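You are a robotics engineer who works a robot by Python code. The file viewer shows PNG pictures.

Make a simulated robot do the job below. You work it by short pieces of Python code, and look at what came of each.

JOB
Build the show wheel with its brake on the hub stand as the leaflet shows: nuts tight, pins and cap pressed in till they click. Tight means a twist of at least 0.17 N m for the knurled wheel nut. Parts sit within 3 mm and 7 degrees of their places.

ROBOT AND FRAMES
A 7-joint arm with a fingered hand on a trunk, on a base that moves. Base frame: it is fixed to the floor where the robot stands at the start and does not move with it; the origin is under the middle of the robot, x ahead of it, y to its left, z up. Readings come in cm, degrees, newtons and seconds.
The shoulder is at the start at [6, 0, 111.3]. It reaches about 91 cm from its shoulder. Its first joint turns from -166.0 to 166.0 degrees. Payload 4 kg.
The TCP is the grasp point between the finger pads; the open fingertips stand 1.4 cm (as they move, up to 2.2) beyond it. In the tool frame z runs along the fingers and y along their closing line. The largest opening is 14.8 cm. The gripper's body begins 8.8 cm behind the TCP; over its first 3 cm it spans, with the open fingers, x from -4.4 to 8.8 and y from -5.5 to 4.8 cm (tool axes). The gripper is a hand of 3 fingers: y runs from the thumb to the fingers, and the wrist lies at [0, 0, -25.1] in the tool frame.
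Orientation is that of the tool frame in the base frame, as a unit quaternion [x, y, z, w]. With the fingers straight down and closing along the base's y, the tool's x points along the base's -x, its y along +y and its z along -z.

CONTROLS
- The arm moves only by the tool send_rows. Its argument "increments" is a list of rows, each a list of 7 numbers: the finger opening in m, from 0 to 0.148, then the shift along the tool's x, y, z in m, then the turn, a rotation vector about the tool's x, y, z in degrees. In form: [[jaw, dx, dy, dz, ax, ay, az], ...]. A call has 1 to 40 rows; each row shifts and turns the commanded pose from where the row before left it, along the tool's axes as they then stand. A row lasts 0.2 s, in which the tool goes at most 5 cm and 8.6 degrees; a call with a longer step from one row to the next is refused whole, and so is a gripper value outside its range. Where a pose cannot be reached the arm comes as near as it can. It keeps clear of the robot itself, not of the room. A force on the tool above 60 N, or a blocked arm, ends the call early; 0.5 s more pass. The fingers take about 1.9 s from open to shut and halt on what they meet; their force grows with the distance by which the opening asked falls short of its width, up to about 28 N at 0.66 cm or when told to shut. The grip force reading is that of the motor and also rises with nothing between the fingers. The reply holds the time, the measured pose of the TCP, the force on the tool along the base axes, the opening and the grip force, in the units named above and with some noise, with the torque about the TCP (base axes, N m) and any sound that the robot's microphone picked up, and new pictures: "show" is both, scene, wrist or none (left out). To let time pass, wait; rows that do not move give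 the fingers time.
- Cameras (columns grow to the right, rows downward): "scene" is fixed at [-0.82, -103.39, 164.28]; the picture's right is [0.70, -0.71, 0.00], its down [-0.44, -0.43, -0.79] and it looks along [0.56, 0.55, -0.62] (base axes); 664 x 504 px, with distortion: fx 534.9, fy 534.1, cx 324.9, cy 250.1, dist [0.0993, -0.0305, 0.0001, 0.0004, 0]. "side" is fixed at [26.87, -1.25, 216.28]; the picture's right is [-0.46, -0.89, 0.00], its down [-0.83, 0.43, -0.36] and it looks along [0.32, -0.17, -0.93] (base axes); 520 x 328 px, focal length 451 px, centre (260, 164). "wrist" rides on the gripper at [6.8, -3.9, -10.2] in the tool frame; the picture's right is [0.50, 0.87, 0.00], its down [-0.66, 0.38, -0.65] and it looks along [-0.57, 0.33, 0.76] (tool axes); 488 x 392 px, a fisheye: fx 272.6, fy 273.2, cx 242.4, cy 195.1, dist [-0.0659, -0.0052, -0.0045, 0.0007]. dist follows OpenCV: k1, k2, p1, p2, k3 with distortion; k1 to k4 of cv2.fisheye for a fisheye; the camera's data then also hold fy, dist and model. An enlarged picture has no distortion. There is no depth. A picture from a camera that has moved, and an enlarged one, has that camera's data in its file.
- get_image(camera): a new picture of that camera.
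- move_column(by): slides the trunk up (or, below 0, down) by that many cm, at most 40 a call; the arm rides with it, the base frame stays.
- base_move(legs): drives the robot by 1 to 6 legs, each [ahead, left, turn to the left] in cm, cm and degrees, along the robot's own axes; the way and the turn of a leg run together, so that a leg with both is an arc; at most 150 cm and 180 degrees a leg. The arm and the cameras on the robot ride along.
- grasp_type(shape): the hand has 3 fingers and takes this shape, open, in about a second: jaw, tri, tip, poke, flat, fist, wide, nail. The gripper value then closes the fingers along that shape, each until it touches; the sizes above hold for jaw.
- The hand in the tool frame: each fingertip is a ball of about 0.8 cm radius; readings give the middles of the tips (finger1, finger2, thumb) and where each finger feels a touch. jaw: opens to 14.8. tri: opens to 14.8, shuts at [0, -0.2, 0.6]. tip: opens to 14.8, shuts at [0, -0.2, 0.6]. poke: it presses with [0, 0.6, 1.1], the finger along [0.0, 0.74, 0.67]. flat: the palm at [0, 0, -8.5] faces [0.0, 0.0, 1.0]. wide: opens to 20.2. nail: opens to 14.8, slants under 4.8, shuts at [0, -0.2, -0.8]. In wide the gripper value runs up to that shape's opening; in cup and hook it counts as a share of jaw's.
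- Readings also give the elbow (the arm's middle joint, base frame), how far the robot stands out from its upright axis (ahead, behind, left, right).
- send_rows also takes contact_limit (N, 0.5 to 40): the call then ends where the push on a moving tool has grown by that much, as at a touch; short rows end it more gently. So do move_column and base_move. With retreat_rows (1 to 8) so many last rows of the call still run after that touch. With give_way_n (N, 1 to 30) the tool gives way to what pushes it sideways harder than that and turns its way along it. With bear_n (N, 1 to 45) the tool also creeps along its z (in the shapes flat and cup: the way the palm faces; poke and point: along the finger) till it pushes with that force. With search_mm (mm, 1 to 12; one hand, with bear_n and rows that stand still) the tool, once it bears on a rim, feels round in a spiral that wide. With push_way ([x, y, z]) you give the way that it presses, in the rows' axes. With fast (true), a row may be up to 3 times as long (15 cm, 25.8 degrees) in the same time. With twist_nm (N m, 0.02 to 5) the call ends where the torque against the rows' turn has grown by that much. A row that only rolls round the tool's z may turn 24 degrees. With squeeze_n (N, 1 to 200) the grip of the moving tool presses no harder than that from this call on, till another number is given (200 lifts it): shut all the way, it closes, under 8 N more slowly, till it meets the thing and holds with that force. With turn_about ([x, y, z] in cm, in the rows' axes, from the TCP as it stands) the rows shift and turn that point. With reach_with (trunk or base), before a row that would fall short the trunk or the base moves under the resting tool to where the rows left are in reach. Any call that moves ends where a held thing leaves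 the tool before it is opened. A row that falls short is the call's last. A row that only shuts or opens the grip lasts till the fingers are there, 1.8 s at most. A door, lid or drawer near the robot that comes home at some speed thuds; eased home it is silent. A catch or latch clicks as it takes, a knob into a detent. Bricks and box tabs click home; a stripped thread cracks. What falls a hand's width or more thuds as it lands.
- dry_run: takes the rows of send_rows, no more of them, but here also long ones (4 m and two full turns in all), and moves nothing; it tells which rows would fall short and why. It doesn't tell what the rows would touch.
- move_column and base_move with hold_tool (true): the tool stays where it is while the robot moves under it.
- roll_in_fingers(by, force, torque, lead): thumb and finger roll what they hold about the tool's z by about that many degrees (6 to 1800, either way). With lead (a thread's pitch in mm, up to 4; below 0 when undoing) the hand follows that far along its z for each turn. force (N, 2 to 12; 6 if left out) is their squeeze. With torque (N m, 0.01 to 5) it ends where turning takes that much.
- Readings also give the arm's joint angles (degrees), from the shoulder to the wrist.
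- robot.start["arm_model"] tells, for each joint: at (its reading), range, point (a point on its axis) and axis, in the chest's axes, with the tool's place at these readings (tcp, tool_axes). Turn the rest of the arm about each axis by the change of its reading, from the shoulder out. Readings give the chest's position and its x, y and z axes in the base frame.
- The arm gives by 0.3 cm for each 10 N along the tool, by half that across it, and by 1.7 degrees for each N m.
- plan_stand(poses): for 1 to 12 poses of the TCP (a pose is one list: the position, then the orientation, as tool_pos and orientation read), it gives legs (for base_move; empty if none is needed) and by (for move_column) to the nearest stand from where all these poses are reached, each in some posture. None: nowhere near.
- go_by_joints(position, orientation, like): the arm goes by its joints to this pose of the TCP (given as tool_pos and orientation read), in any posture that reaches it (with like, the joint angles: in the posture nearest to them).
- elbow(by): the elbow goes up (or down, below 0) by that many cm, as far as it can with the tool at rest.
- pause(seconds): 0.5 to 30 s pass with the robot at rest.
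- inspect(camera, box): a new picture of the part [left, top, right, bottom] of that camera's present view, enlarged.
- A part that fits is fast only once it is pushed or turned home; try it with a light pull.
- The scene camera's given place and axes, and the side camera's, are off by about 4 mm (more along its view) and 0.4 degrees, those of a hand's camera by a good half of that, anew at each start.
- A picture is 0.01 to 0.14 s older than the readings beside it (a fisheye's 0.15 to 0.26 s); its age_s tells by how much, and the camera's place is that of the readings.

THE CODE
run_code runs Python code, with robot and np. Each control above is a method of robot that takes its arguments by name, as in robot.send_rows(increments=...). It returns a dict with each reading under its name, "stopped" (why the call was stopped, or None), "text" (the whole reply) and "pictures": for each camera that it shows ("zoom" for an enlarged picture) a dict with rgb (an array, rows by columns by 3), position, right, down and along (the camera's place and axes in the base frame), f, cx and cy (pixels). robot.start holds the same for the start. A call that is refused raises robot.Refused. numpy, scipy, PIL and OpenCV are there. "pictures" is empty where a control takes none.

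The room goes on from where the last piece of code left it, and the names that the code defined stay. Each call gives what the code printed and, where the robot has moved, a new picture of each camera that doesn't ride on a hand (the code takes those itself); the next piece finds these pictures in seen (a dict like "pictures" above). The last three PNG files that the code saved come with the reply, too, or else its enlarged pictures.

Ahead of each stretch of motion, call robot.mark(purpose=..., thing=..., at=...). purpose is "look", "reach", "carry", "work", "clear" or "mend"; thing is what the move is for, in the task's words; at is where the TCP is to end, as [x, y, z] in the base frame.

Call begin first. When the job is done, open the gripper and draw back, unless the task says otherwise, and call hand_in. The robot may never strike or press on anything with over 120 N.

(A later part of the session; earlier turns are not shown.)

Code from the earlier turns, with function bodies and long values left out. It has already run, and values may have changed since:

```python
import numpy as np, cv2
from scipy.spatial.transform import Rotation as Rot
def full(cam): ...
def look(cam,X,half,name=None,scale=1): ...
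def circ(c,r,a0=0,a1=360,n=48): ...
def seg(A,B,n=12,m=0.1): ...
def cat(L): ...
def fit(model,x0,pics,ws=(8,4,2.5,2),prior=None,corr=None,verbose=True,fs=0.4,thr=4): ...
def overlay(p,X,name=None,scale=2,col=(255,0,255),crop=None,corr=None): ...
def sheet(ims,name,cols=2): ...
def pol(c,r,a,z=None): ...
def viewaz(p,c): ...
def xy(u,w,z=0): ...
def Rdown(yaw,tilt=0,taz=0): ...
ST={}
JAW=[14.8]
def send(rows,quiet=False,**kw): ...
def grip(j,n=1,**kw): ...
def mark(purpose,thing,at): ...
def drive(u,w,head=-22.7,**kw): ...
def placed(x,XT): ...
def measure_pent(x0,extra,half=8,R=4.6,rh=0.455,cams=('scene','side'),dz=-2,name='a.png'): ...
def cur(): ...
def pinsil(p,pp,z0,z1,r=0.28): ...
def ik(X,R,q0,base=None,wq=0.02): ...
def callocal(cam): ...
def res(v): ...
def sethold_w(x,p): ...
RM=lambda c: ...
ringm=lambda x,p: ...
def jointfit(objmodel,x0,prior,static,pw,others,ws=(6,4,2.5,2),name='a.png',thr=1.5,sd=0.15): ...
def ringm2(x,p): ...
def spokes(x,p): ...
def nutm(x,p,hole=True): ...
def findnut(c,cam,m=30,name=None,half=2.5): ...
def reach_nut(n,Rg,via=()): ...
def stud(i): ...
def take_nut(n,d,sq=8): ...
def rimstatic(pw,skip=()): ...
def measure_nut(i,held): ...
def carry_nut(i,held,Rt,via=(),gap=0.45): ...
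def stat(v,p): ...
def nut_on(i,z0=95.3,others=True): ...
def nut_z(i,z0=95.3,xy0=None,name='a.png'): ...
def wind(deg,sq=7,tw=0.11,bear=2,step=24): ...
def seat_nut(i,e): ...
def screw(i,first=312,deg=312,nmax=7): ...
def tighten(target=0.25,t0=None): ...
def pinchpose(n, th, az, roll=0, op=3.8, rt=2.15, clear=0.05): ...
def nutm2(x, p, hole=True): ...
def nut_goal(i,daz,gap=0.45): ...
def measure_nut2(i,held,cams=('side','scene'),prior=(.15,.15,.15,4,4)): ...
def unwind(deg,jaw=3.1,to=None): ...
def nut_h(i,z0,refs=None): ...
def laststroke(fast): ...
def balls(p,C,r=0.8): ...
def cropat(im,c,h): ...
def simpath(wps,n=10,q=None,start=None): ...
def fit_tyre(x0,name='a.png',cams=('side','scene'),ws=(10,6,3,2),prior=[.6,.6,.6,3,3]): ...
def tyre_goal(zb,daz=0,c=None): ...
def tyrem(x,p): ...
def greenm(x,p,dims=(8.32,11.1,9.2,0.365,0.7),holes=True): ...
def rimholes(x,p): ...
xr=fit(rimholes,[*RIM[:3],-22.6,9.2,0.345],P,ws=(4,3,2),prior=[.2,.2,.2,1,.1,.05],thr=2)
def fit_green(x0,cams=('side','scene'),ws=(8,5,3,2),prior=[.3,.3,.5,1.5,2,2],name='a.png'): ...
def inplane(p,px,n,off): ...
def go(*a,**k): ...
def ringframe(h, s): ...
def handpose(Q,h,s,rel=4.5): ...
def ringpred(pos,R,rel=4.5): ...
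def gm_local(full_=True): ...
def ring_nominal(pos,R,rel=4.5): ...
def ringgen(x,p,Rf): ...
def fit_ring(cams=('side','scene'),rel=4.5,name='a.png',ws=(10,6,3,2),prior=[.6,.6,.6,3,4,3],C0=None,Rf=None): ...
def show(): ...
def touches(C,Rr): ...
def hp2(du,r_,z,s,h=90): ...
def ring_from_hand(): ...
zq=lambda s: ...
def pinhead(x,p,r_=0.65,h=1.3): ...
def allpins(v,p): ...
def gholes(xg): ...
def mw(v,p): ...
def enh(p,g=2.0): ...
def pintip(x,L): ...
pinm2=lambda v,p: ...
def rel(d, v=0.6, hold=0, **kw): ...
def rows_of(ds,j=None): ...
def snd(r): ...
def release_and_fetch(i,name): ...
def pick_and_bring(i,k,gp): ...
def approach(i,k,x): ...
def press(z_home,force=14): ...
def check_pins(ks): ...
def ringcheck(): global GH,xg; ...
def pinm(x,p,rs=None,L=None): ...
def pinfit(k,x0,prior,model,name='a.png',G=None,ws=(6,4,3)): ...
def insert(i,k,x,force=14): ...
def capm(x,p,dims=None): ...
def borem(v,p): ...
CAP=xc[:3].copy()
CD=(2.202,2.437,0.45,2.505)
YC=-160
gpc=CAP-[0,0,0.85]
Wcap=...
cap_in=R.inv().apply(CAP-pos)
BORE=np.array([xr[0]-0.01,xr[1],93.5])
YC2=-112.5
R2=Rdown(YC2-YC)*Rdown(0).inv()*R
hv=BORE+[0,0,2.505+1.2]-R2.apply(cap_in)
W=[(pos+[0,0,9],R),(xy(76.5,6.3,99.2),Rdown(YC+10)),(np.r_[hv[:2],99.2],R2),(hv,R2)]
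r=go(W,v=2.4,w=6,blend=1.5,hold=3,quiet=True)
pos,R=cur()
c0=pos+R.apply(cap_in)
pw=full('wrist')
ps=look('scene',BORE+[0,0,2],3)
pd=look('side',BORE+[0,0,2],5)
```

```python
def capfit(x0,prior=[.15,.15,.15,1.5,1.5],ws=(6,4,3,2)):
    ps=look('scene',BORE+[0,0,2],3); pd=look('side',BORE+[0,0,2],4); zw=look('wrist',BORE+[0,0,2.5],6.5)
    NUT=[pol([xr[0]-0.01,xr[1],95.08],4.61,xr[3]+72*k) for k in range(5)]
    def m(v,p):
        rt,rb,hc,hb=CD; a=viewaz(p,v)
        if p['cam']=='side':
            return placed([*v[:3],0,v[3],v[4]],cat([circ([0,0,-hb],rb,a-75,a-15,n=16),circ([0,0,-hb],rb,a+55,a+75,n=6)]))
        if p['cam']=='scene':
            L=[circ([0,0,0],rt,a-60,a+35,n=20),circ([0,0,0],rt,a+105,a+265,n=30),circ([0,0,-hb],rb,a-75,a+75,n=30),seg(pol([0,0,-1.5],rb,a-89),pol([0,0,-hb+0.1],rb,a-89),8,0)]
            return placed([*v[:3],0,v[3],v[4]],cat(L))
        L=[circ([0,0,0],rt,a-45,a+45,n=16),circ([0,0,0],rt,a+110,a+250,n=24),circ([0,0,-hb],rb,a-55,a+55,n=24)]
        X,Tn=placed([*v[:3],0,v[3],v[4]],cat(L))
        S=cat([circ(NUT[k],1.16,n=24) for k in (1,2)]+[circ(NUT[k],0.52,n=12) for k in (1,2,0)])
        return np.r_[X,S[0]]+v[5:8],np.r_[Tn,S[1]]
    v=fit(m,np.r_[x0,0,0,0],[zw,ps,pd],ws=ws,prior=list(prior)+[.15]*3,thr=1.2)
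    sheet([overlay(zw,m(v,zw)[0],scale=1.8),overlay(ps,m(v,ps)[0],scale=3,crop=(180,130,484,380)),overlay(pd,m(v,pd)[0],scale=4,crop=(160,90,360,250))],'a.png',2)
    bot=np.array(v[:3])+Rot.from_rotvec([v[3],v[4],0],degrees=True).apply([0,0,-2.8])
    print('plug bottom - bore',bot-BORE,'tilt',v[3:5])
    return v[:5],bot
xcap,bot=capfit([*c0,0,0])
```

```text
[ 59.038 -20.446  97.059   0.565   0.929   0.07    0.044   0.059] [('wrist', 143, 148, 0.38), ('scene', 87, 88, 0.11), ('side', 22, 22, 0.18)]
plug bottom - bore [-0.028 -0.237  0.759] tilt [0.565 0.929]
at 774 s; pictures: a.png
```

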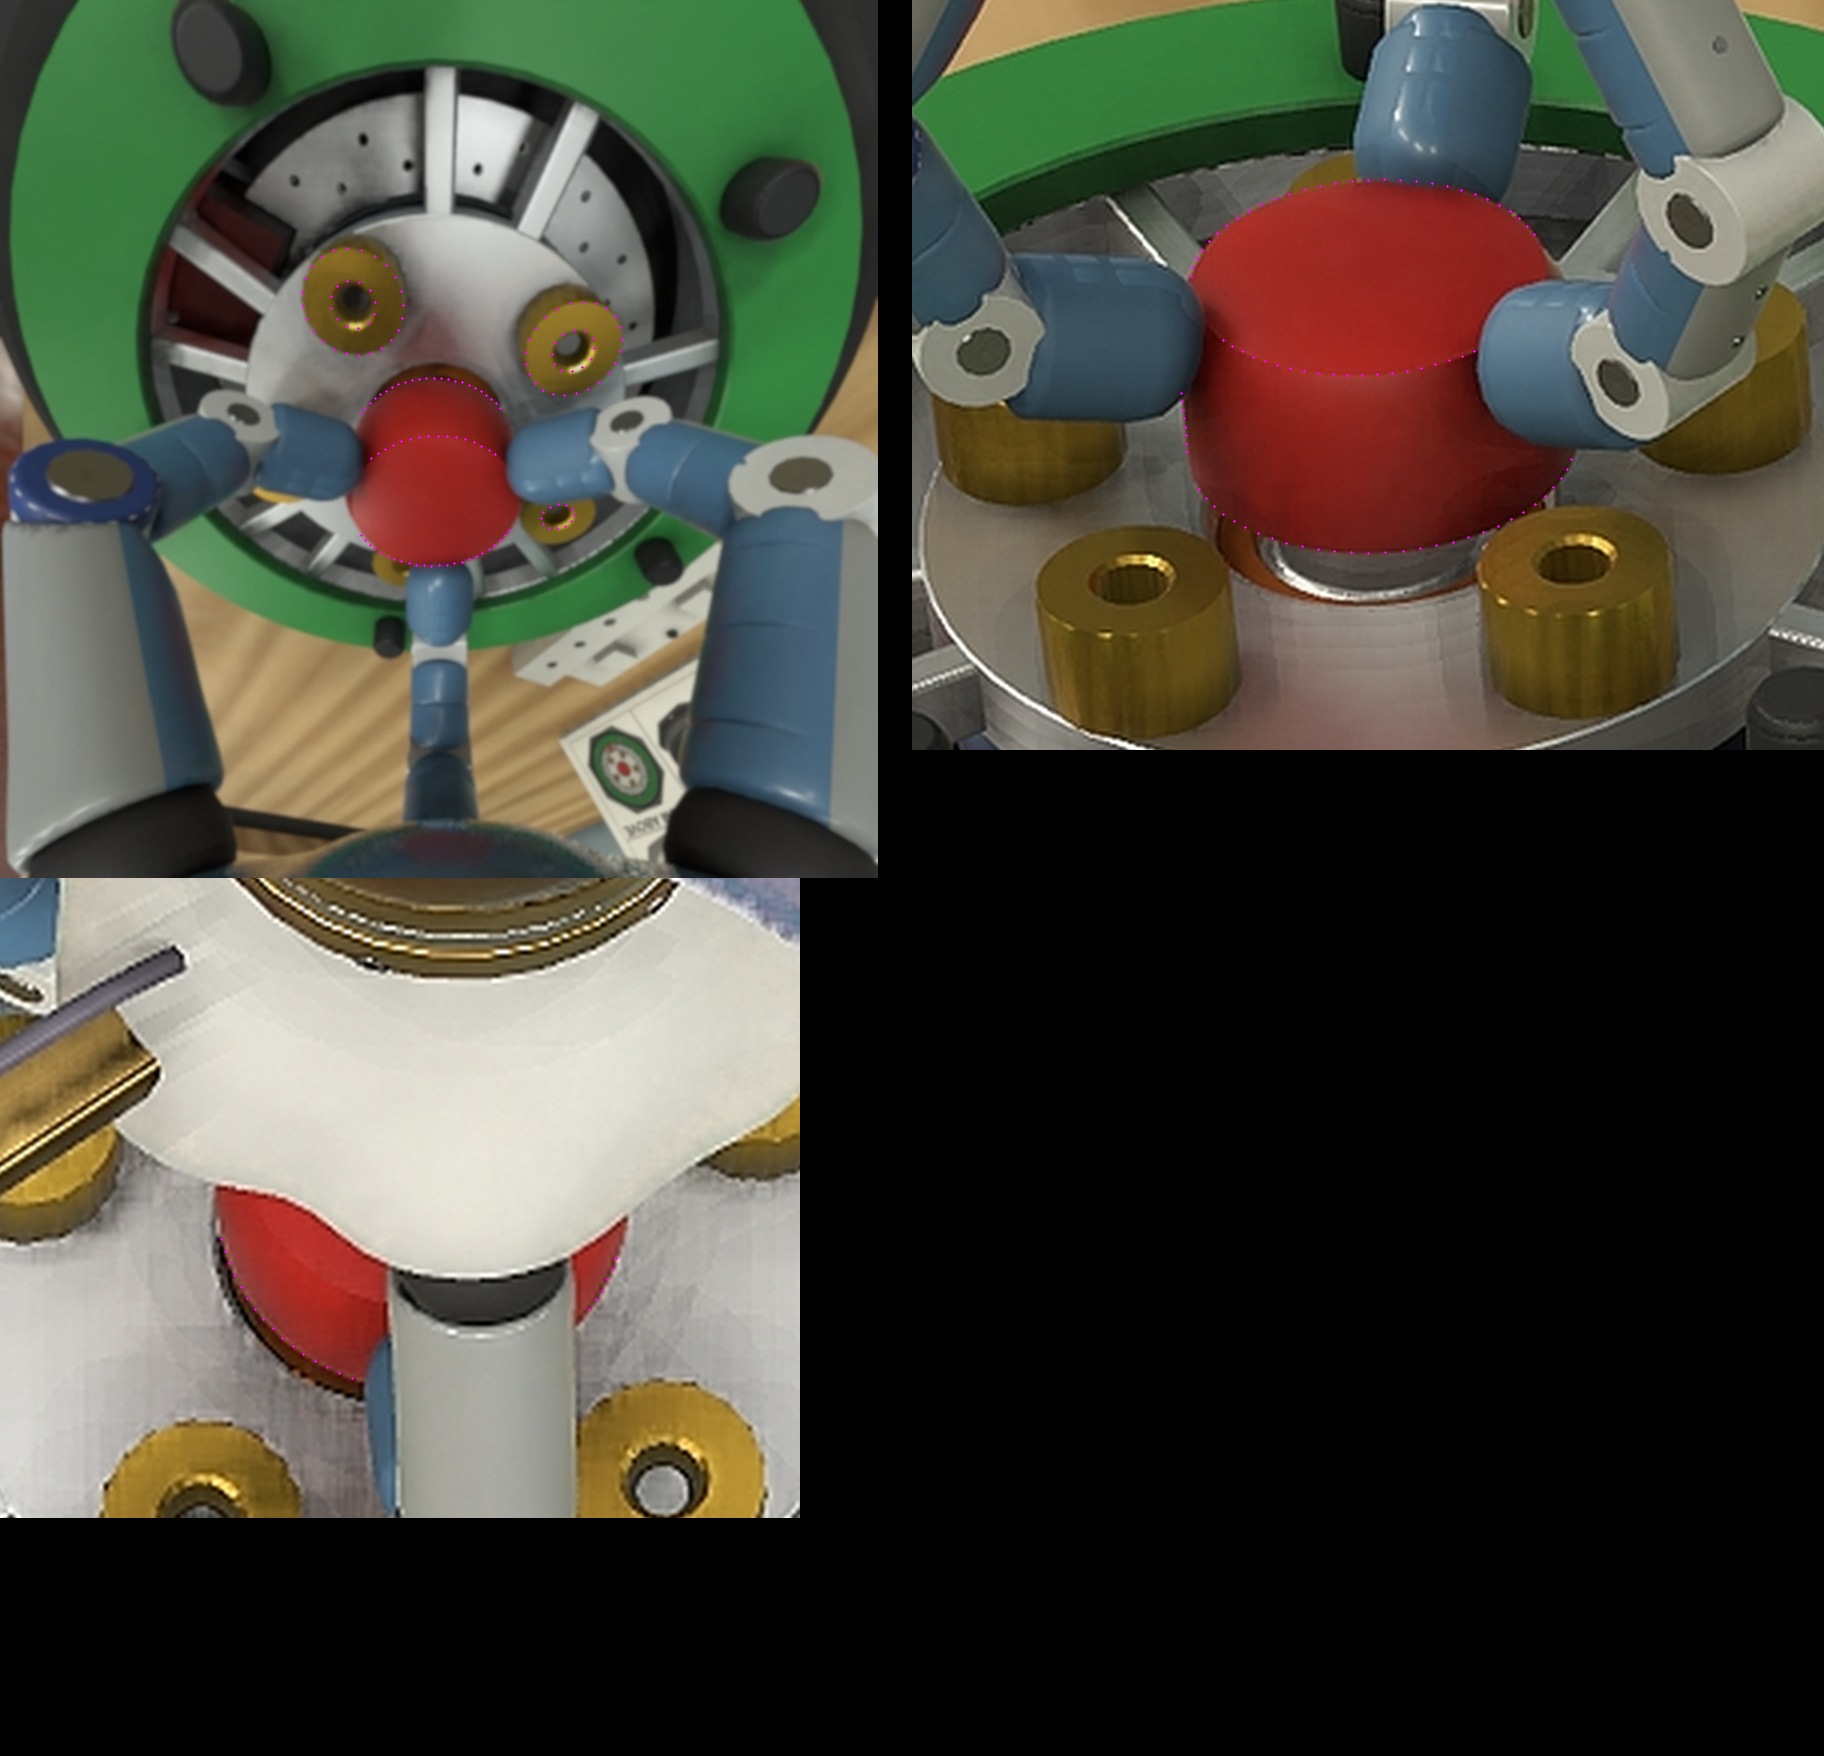

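```python
pos,R=cur()
dR=Rot.from_rotvec([-xcap[3],-xcap[4],0],degrees=True)
goal=BORE+[0,0,0.15]
p2=goal+dR.apply(pos-bot)
mark('carry','red cap',p2)
r=go([(p2,dR*R)],v=0.4,w=1,hold=3,quiet=True); show()
xcap,bot=capfit([*(goal+[0,0,2.8]),0,0],prior=[.1,.1,.1,1,1])
```

```text
{'stopped': None, 't': 775.6, 'tool_pos': [59.02, -20.31, 95.78], 'mean force': [0.22, -0.24, -0.52], 'wrist_force': [0.3, 0.4, -0.1], 'wrist_torque': [0.0, 0.02, -0.01], 'gripper_width': 4.33, 'finger_force': 12.6, 'fingertips': [[2.4, 1.58, -0.74], [-2.45, 1.29, -0.7], [-0.03, -3.0, -0.77]], 'touch': [[2.2, 0.92, -0.11], [-2.17, 0.91, -0.03], [-0.06, -2.49, -0.06]], 'joint angles': [-35.8, 23.9, 0.3, 110.2, -1.0, 45.0, 36.7]}
[ 59.017 -20.225  96.451   0.615   1.057  -0.055   0.038   0.07 ] [('wrist', 143, 148, 0.4), ('scene', 84, 88, 0.14), ('side', 22, 22, 0.14)]
plug bottom - bore [-0.056 -0.013  0.152] tilt [0.615 1.057]
at 776 s; pictures: scene, side, a.png
```

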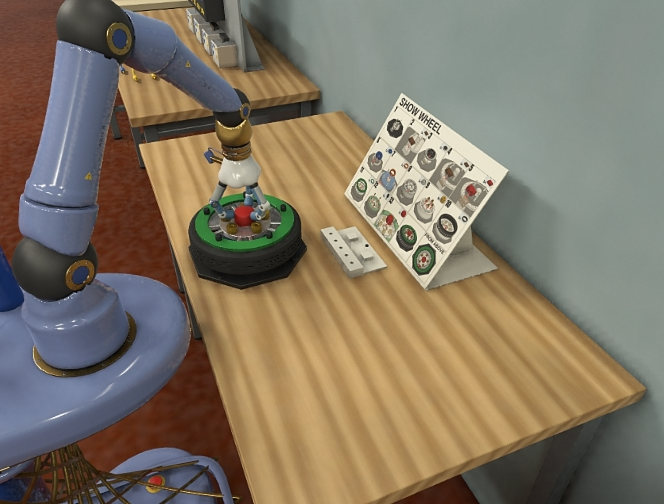

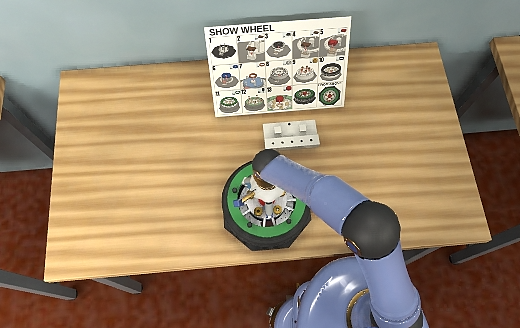

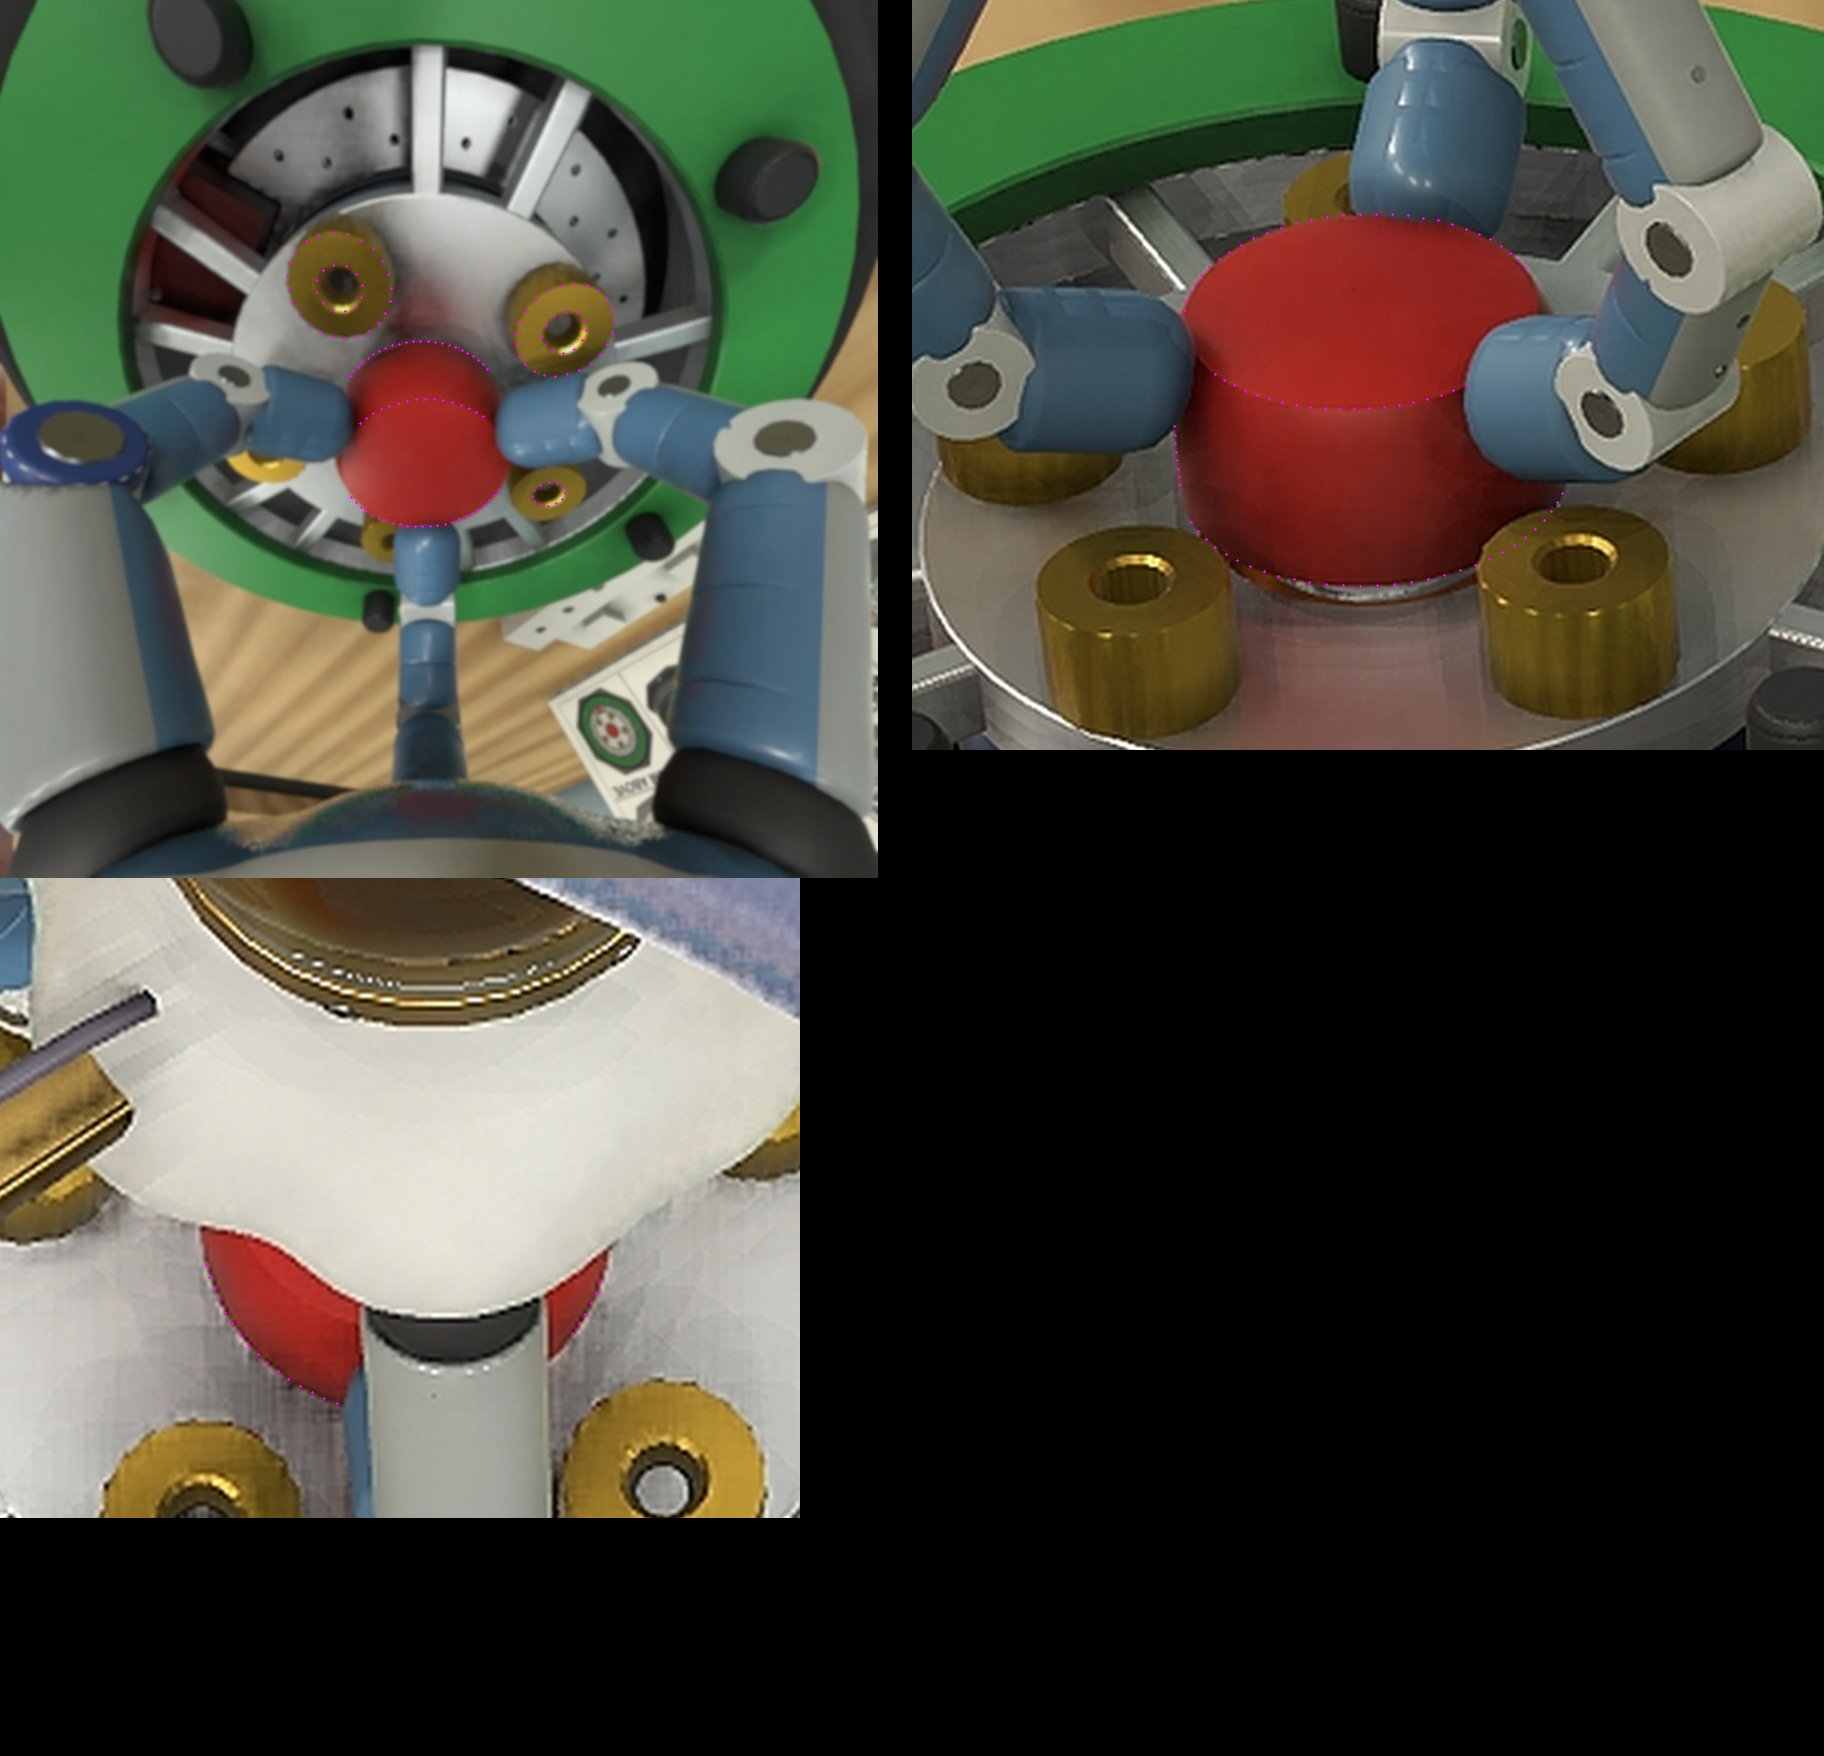

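```python
z_home=ST['tool_pos'][2]-(xcap[2]-96.0)
mark('work','red cap',[*ST['tool_pos'][:2],z_home])
r=send(rows_of([[0.05,0.01,-0.1],[0,0,-0.1]]),True); print(ST['tool_pos'],ST['wrist_force'])
r=send(rows_of([[0,0,0]]*8),True,bear_n=14); print(snd(r),round(ST['tool_pos'][2]-z_home,2)); show()
xcap,bot=capfit([*(BORE+[0,0,2.55]),0,0],prior=[.1,.1,.15,1.5,1.5])
```

```text
[58.96, -20.19, 95.44] [-0.2, 0.6, -0.1]
['heard: snap'] -0.26
{'stopped': None, 't': 778.1, 'tool_pos': [59.0, -20.35, 95.07], 'mean force': [-0.69, -0.75, 10.81], 'wrist_force': [-0.1, -0.3, 13.9], 'wrist_torque': [-0.01, -0.06, 0.0], 'gripper_width': 4.36, 'finger_force': 12.0, 'fingertips': [[2.39, 1.31, -0.73], [-2.42, 1.36, -0.82], [-0.11, -3.09, -0.92]], 'touch': [[2.08, 1.06, -0.17], [-2.15, 0.83, -0.12], [-0.1, -2.58, -0.27]], 'joint angles': [-35.8, 24.6, 0.3, 110.4, -1.1, 44.0, 36.8]}
[ 59.04  -20.184  96.025   0.114   0.206  -0.041   0.108   0.016] [('wrist', 144, 148, 0.4), ('scene', 82, 88, 0.16), ('side', 22, 22, 0.21)]
plug bottom - bore [ 0.009  0.003 -0.275] tilt [0.114 0.206]
at 778 s; pictures: scene, side, a.png
```

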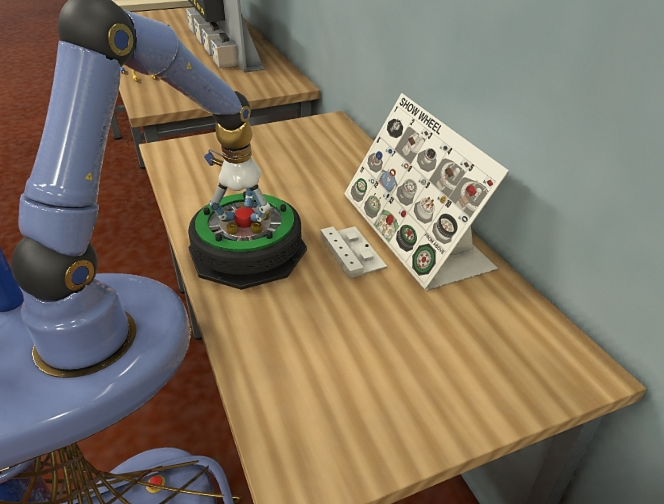

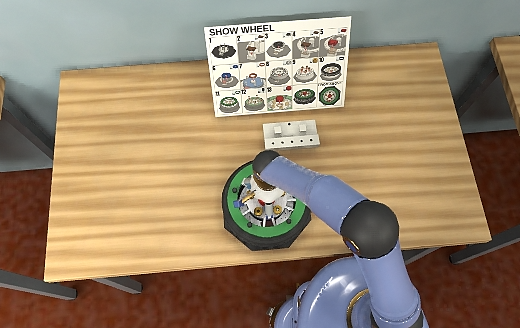

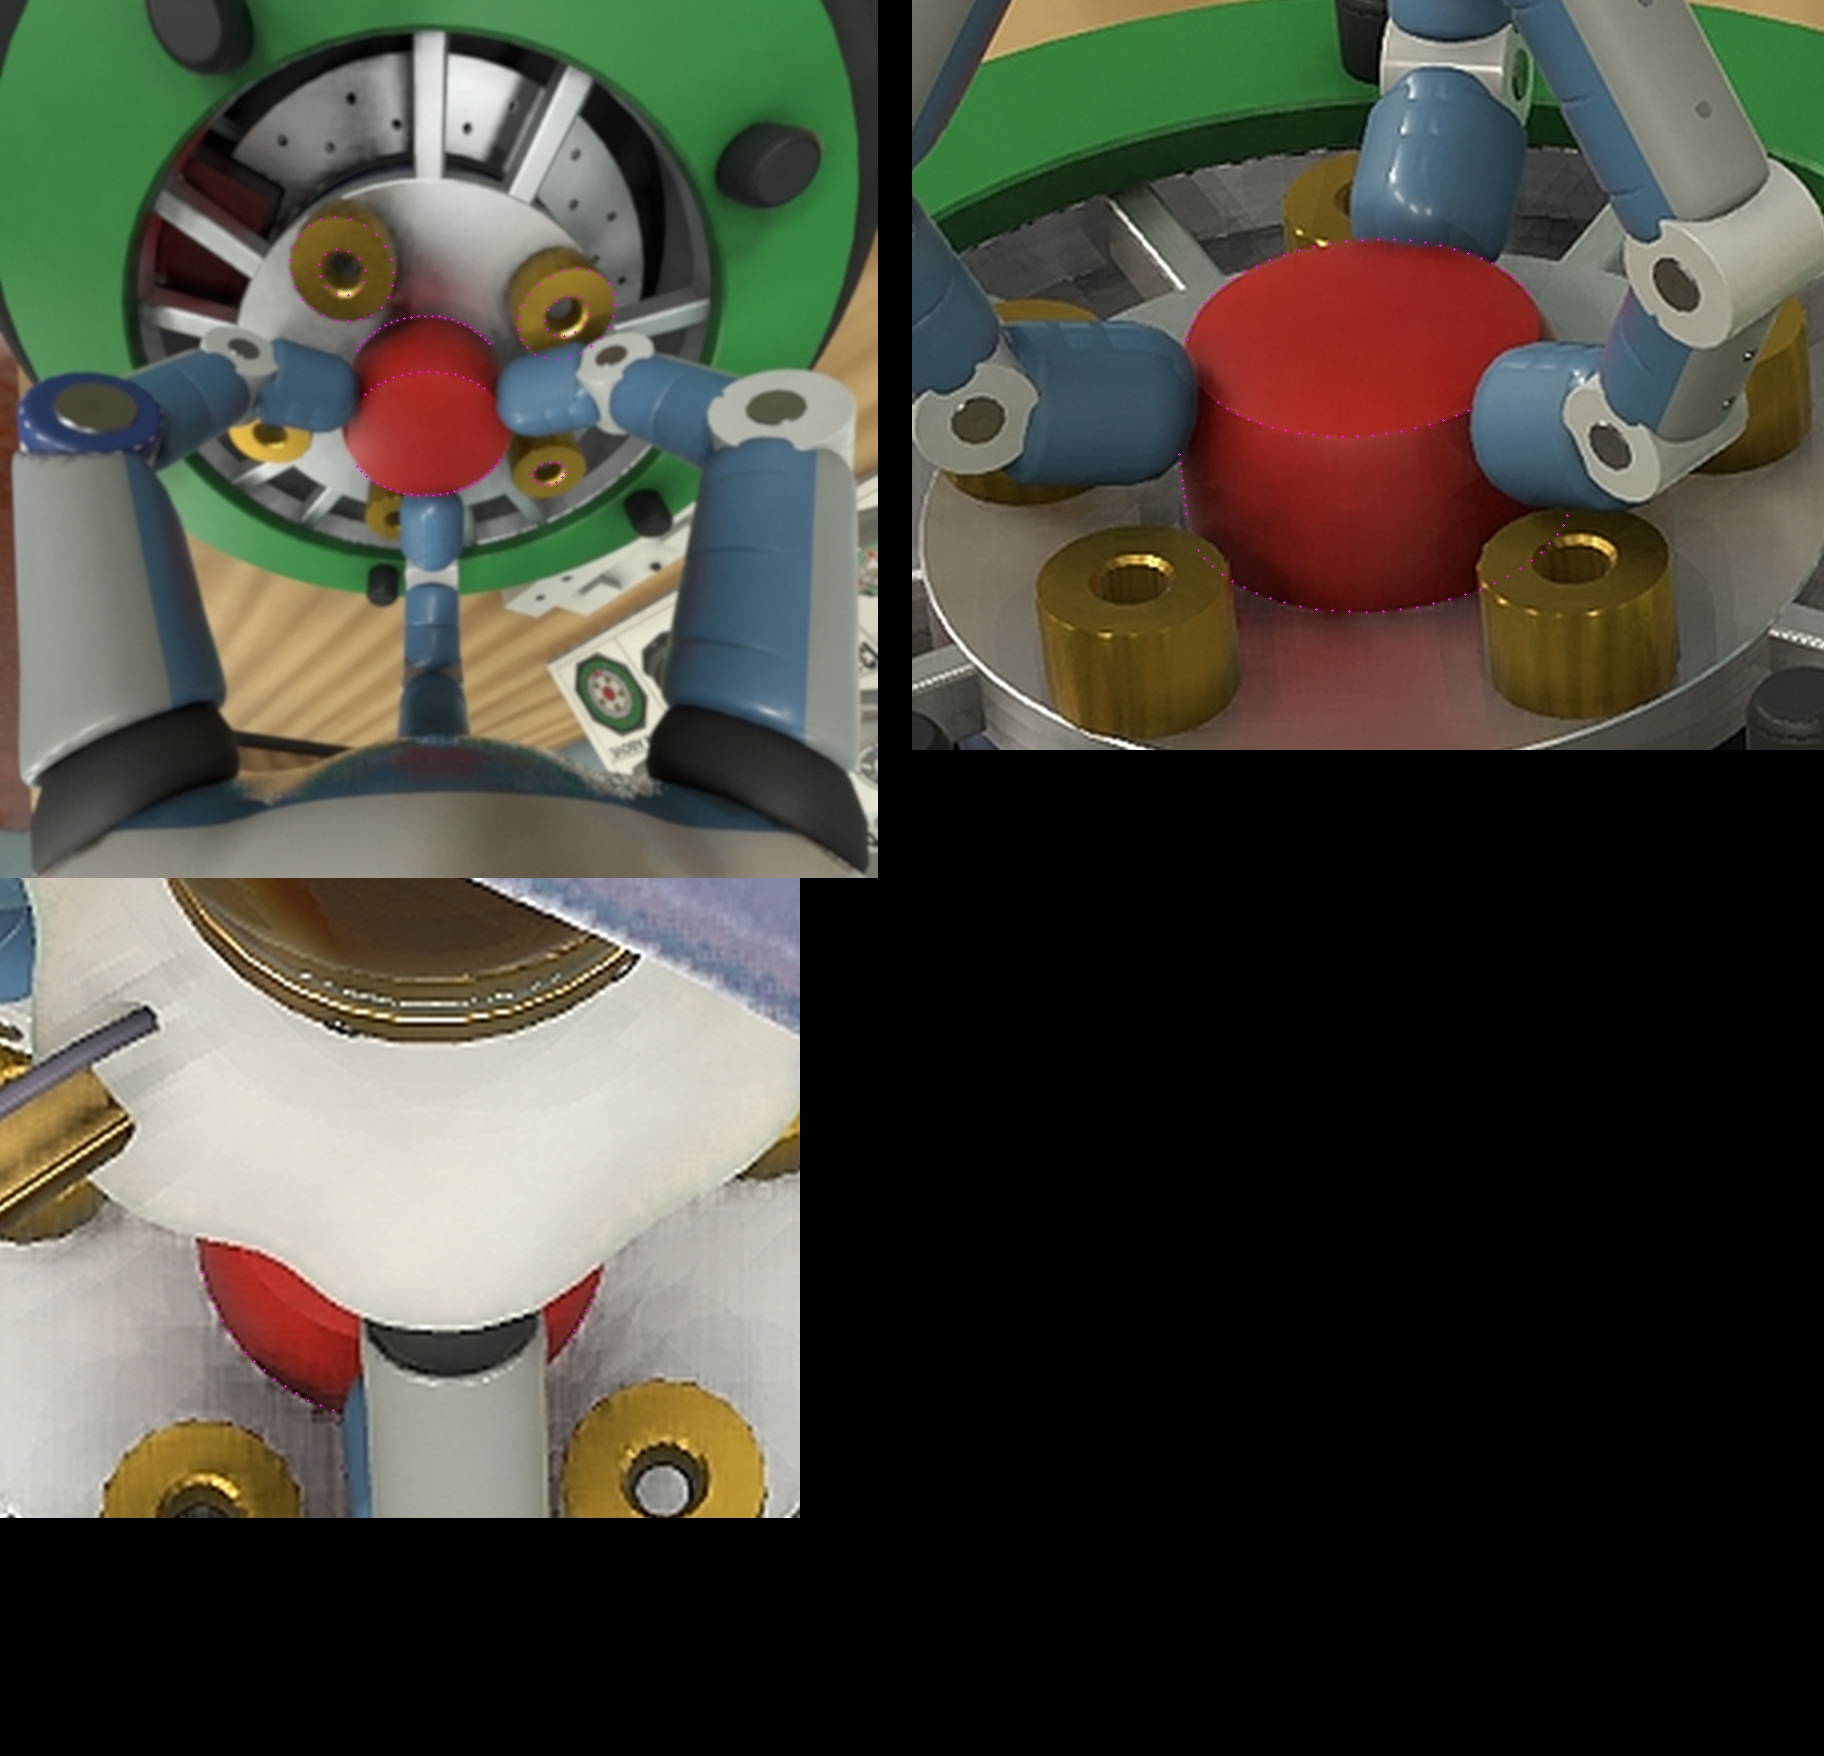

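```python
up=(13.9+2.6)/19.5
mark('work','red cap',np.array(ST['tool_pos'])+[0,0,0.2])
r=send(rows_of([[0,0,up*0.6],[0,0,up*0.4],[0,0,0],[0,0,0]]),True); print(snd(r)); show()
xcap,bot=capfit([*xcap[:3],0,0],prior=[.1,.1,.15,1.5,1.5])
```

```text
[]
{'stopped': None, 't': 779.0, 'tool_pos': [59.16, -20.28, 95.32], 'mean force': [-0.73, -0.35, -8.4], 'wrist_force': [-1.5, -0.9, -10.2], 'wrist_torque': [0.01, -0.08, 0.0], 'gripper_width': 4.29, 'finger_force': 12.2, 'fingertips': [[2.39, 1.4, -0.7], [-2.42, 1.42, -0.72], [0.01, -3.15, -0.76]], 'touch': [[2.11, 0.99, -0.12], [-2.09, 0.93, 0.02], [-0.09, -2.54, -0.1]], 'joint angles': [-35.8, 24.3, 0.3, 110.4, -1.1, 44.5, 36.8]}
[ 59.041 -20.178  96.022   0.033   0.165  -0.008   0.058   0.029] [('wrist', 142, 148, 0.39), ('scene', 81, 88, 0.14), ('side', 22, 22, 0.15)]
plug bottom - bore [ 0.012  0.005 -0.278] tilt [0.033 0.165]
at 779 s; pictures: scene, side, a.png
```

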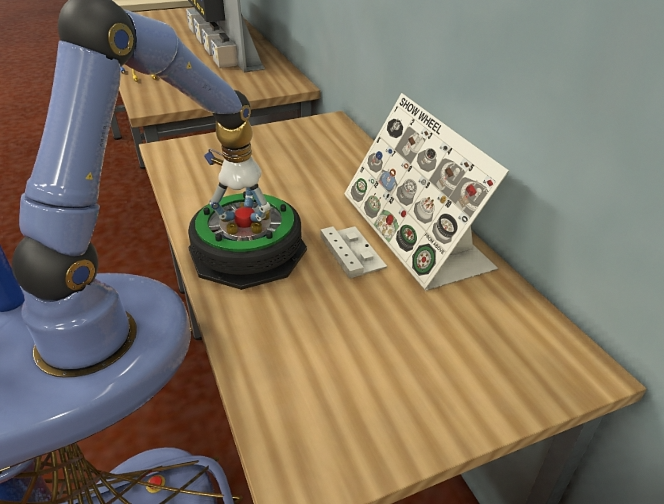

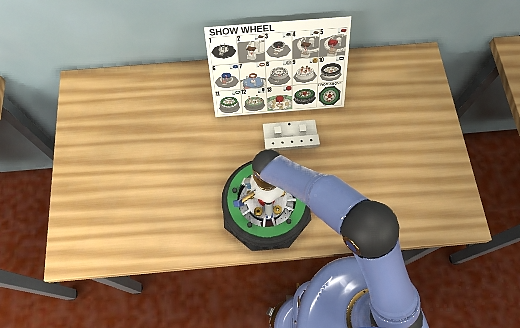

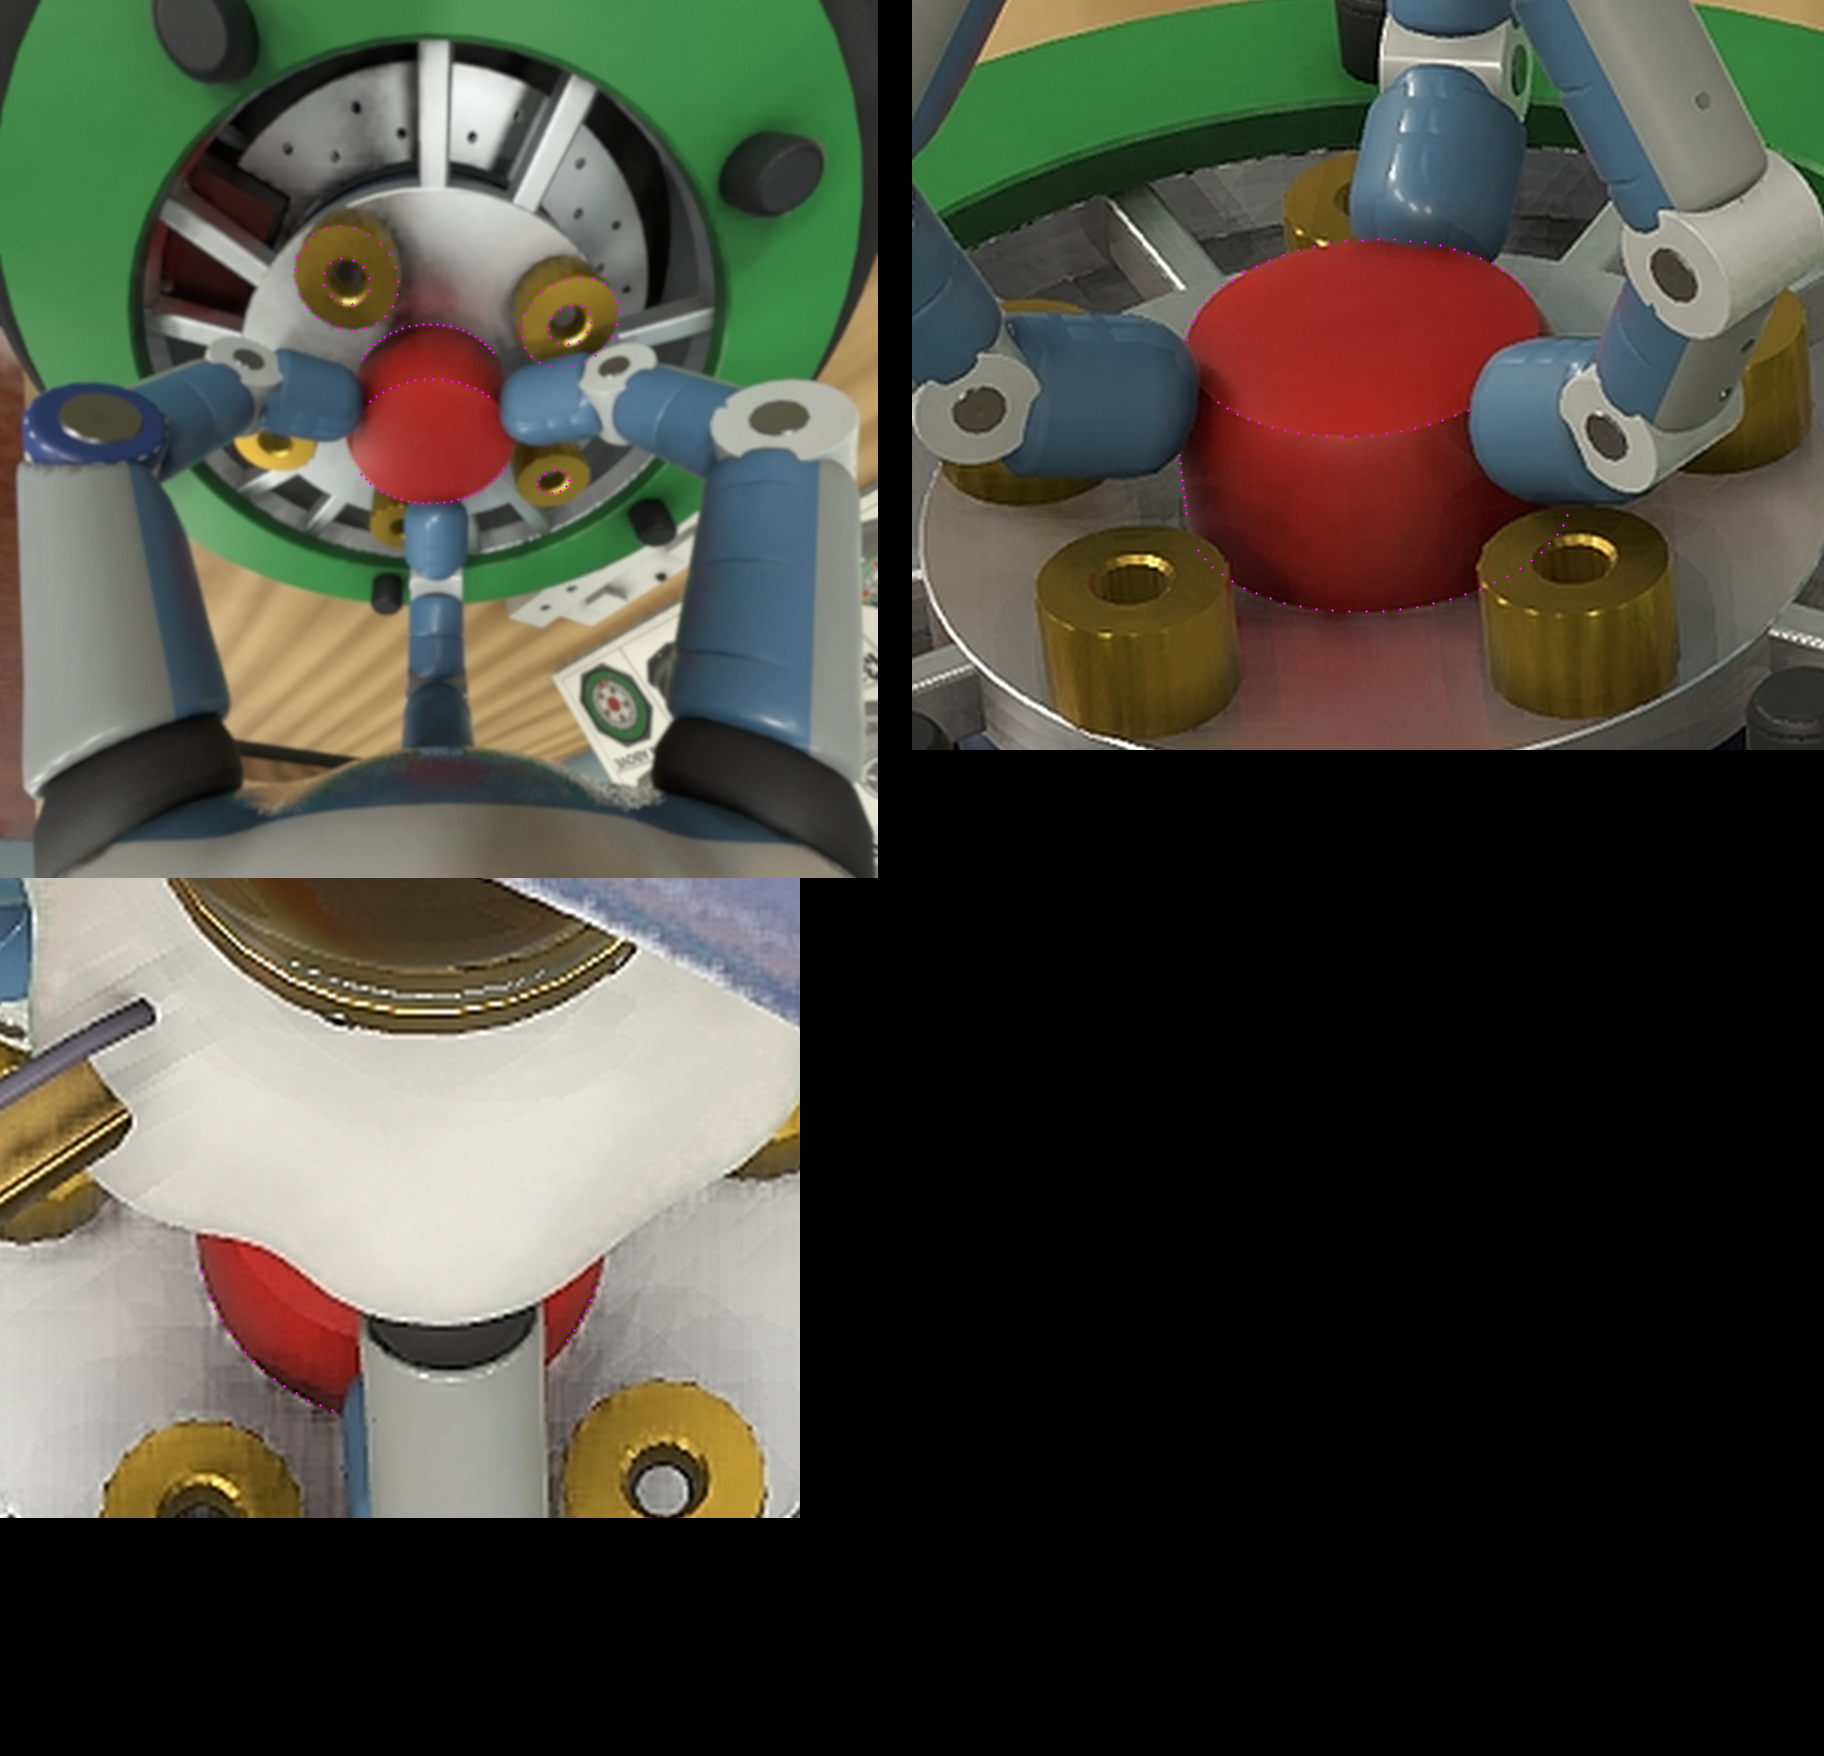

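```python
endp=xy(60,-22,112)
mark('clear','red cap',endp)
r=grip(5.2,1,quiet=True); print(ST['wrist_force'],ST.get('touch'),snd(r))
pos,R=cur()
r=go([(pos+[0,0,6],R,5.2),(endp,R,8.0)],v=3.0,w=6,blend=3,hold=2,quiet=True); print(snd(r),ST['tool_pos'],ST['gripper_width'])
check_pins(range(5)); ringcheck()
P=[look('scene',BORE+[0,0,1.3],3),look('side',BORE+[0,0,1.3],4)]
xcf=fit(lambda v,p:capm(v,p,CD),xcap,P,ws=(4,3,2),prior=[.2,.2,.2,2,2],thr=1.5); print('cap',xcf[:3]-BORE,xcf[3:])
p=look('scene',BORE-[0,0,3],13,name='b.png',scale=2)
p=look('side',xy(97,-3,95),24,name='c.png',scale=3)
```

```text
[0.1, -0.1, -0.4] None []
[] [46.54, -43.35, 112.2] 7.91
[ 67.55  -23.691  95.574] [('scene', 43, 50, 0.12), ('side', 50, 50, 0.07)]
pin at hole 0 [0.014 0.02  1.264]
[ 65.01  -13.149  95.586] [('scene', 50, 50, 0.08), ('side', 50, 50, 0.2)]
pin at hole 1 [-0.005  0.035  1.276]
[ 54.214 -12.325  95.581] [('scene', 50, 50, 0.06), ('side', 49, 50, 0.1)]
pin at hole 2 [-0.011  0.003  1.271]
[ 50.082 -22.343  95.581] [('scene', 46, 50, 0.11), ('side', 49, 50, 0.12)]
pin at hole 3 [ 0.006 -0.017  1.271]
[ 58.317 -29.366  95.578] [('scene', 50, 50, 0.11), ('side', 50, 50, 0.16)]
pin at hole 4 [ 0.014 -0.005  1.268]
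[ 59.027 -20.194  94.301 -20.115   0.019   0.093] [('side', 182, 210, 0.36), ('scene', 157, 210, 0.48)]
0 [0.136 0.35 ] 0.376
1 [-0.306  0.233] 0.385
2 [-0.331 -0.224] 0.4
3 [ 0.095 -0.389] 0.4
4 [ 0.384 -0.034] 0.386
[ 59.034 -20.177  96.025   0.03    0.085] [('scene', 68, 98, 0.12), ('side', 91, 98, 0.12)]
cap [0.013 0.005 2.525] [0.03  0.085]
at 785 s; pictures: scene, side, a.png, b.png, c.png
```

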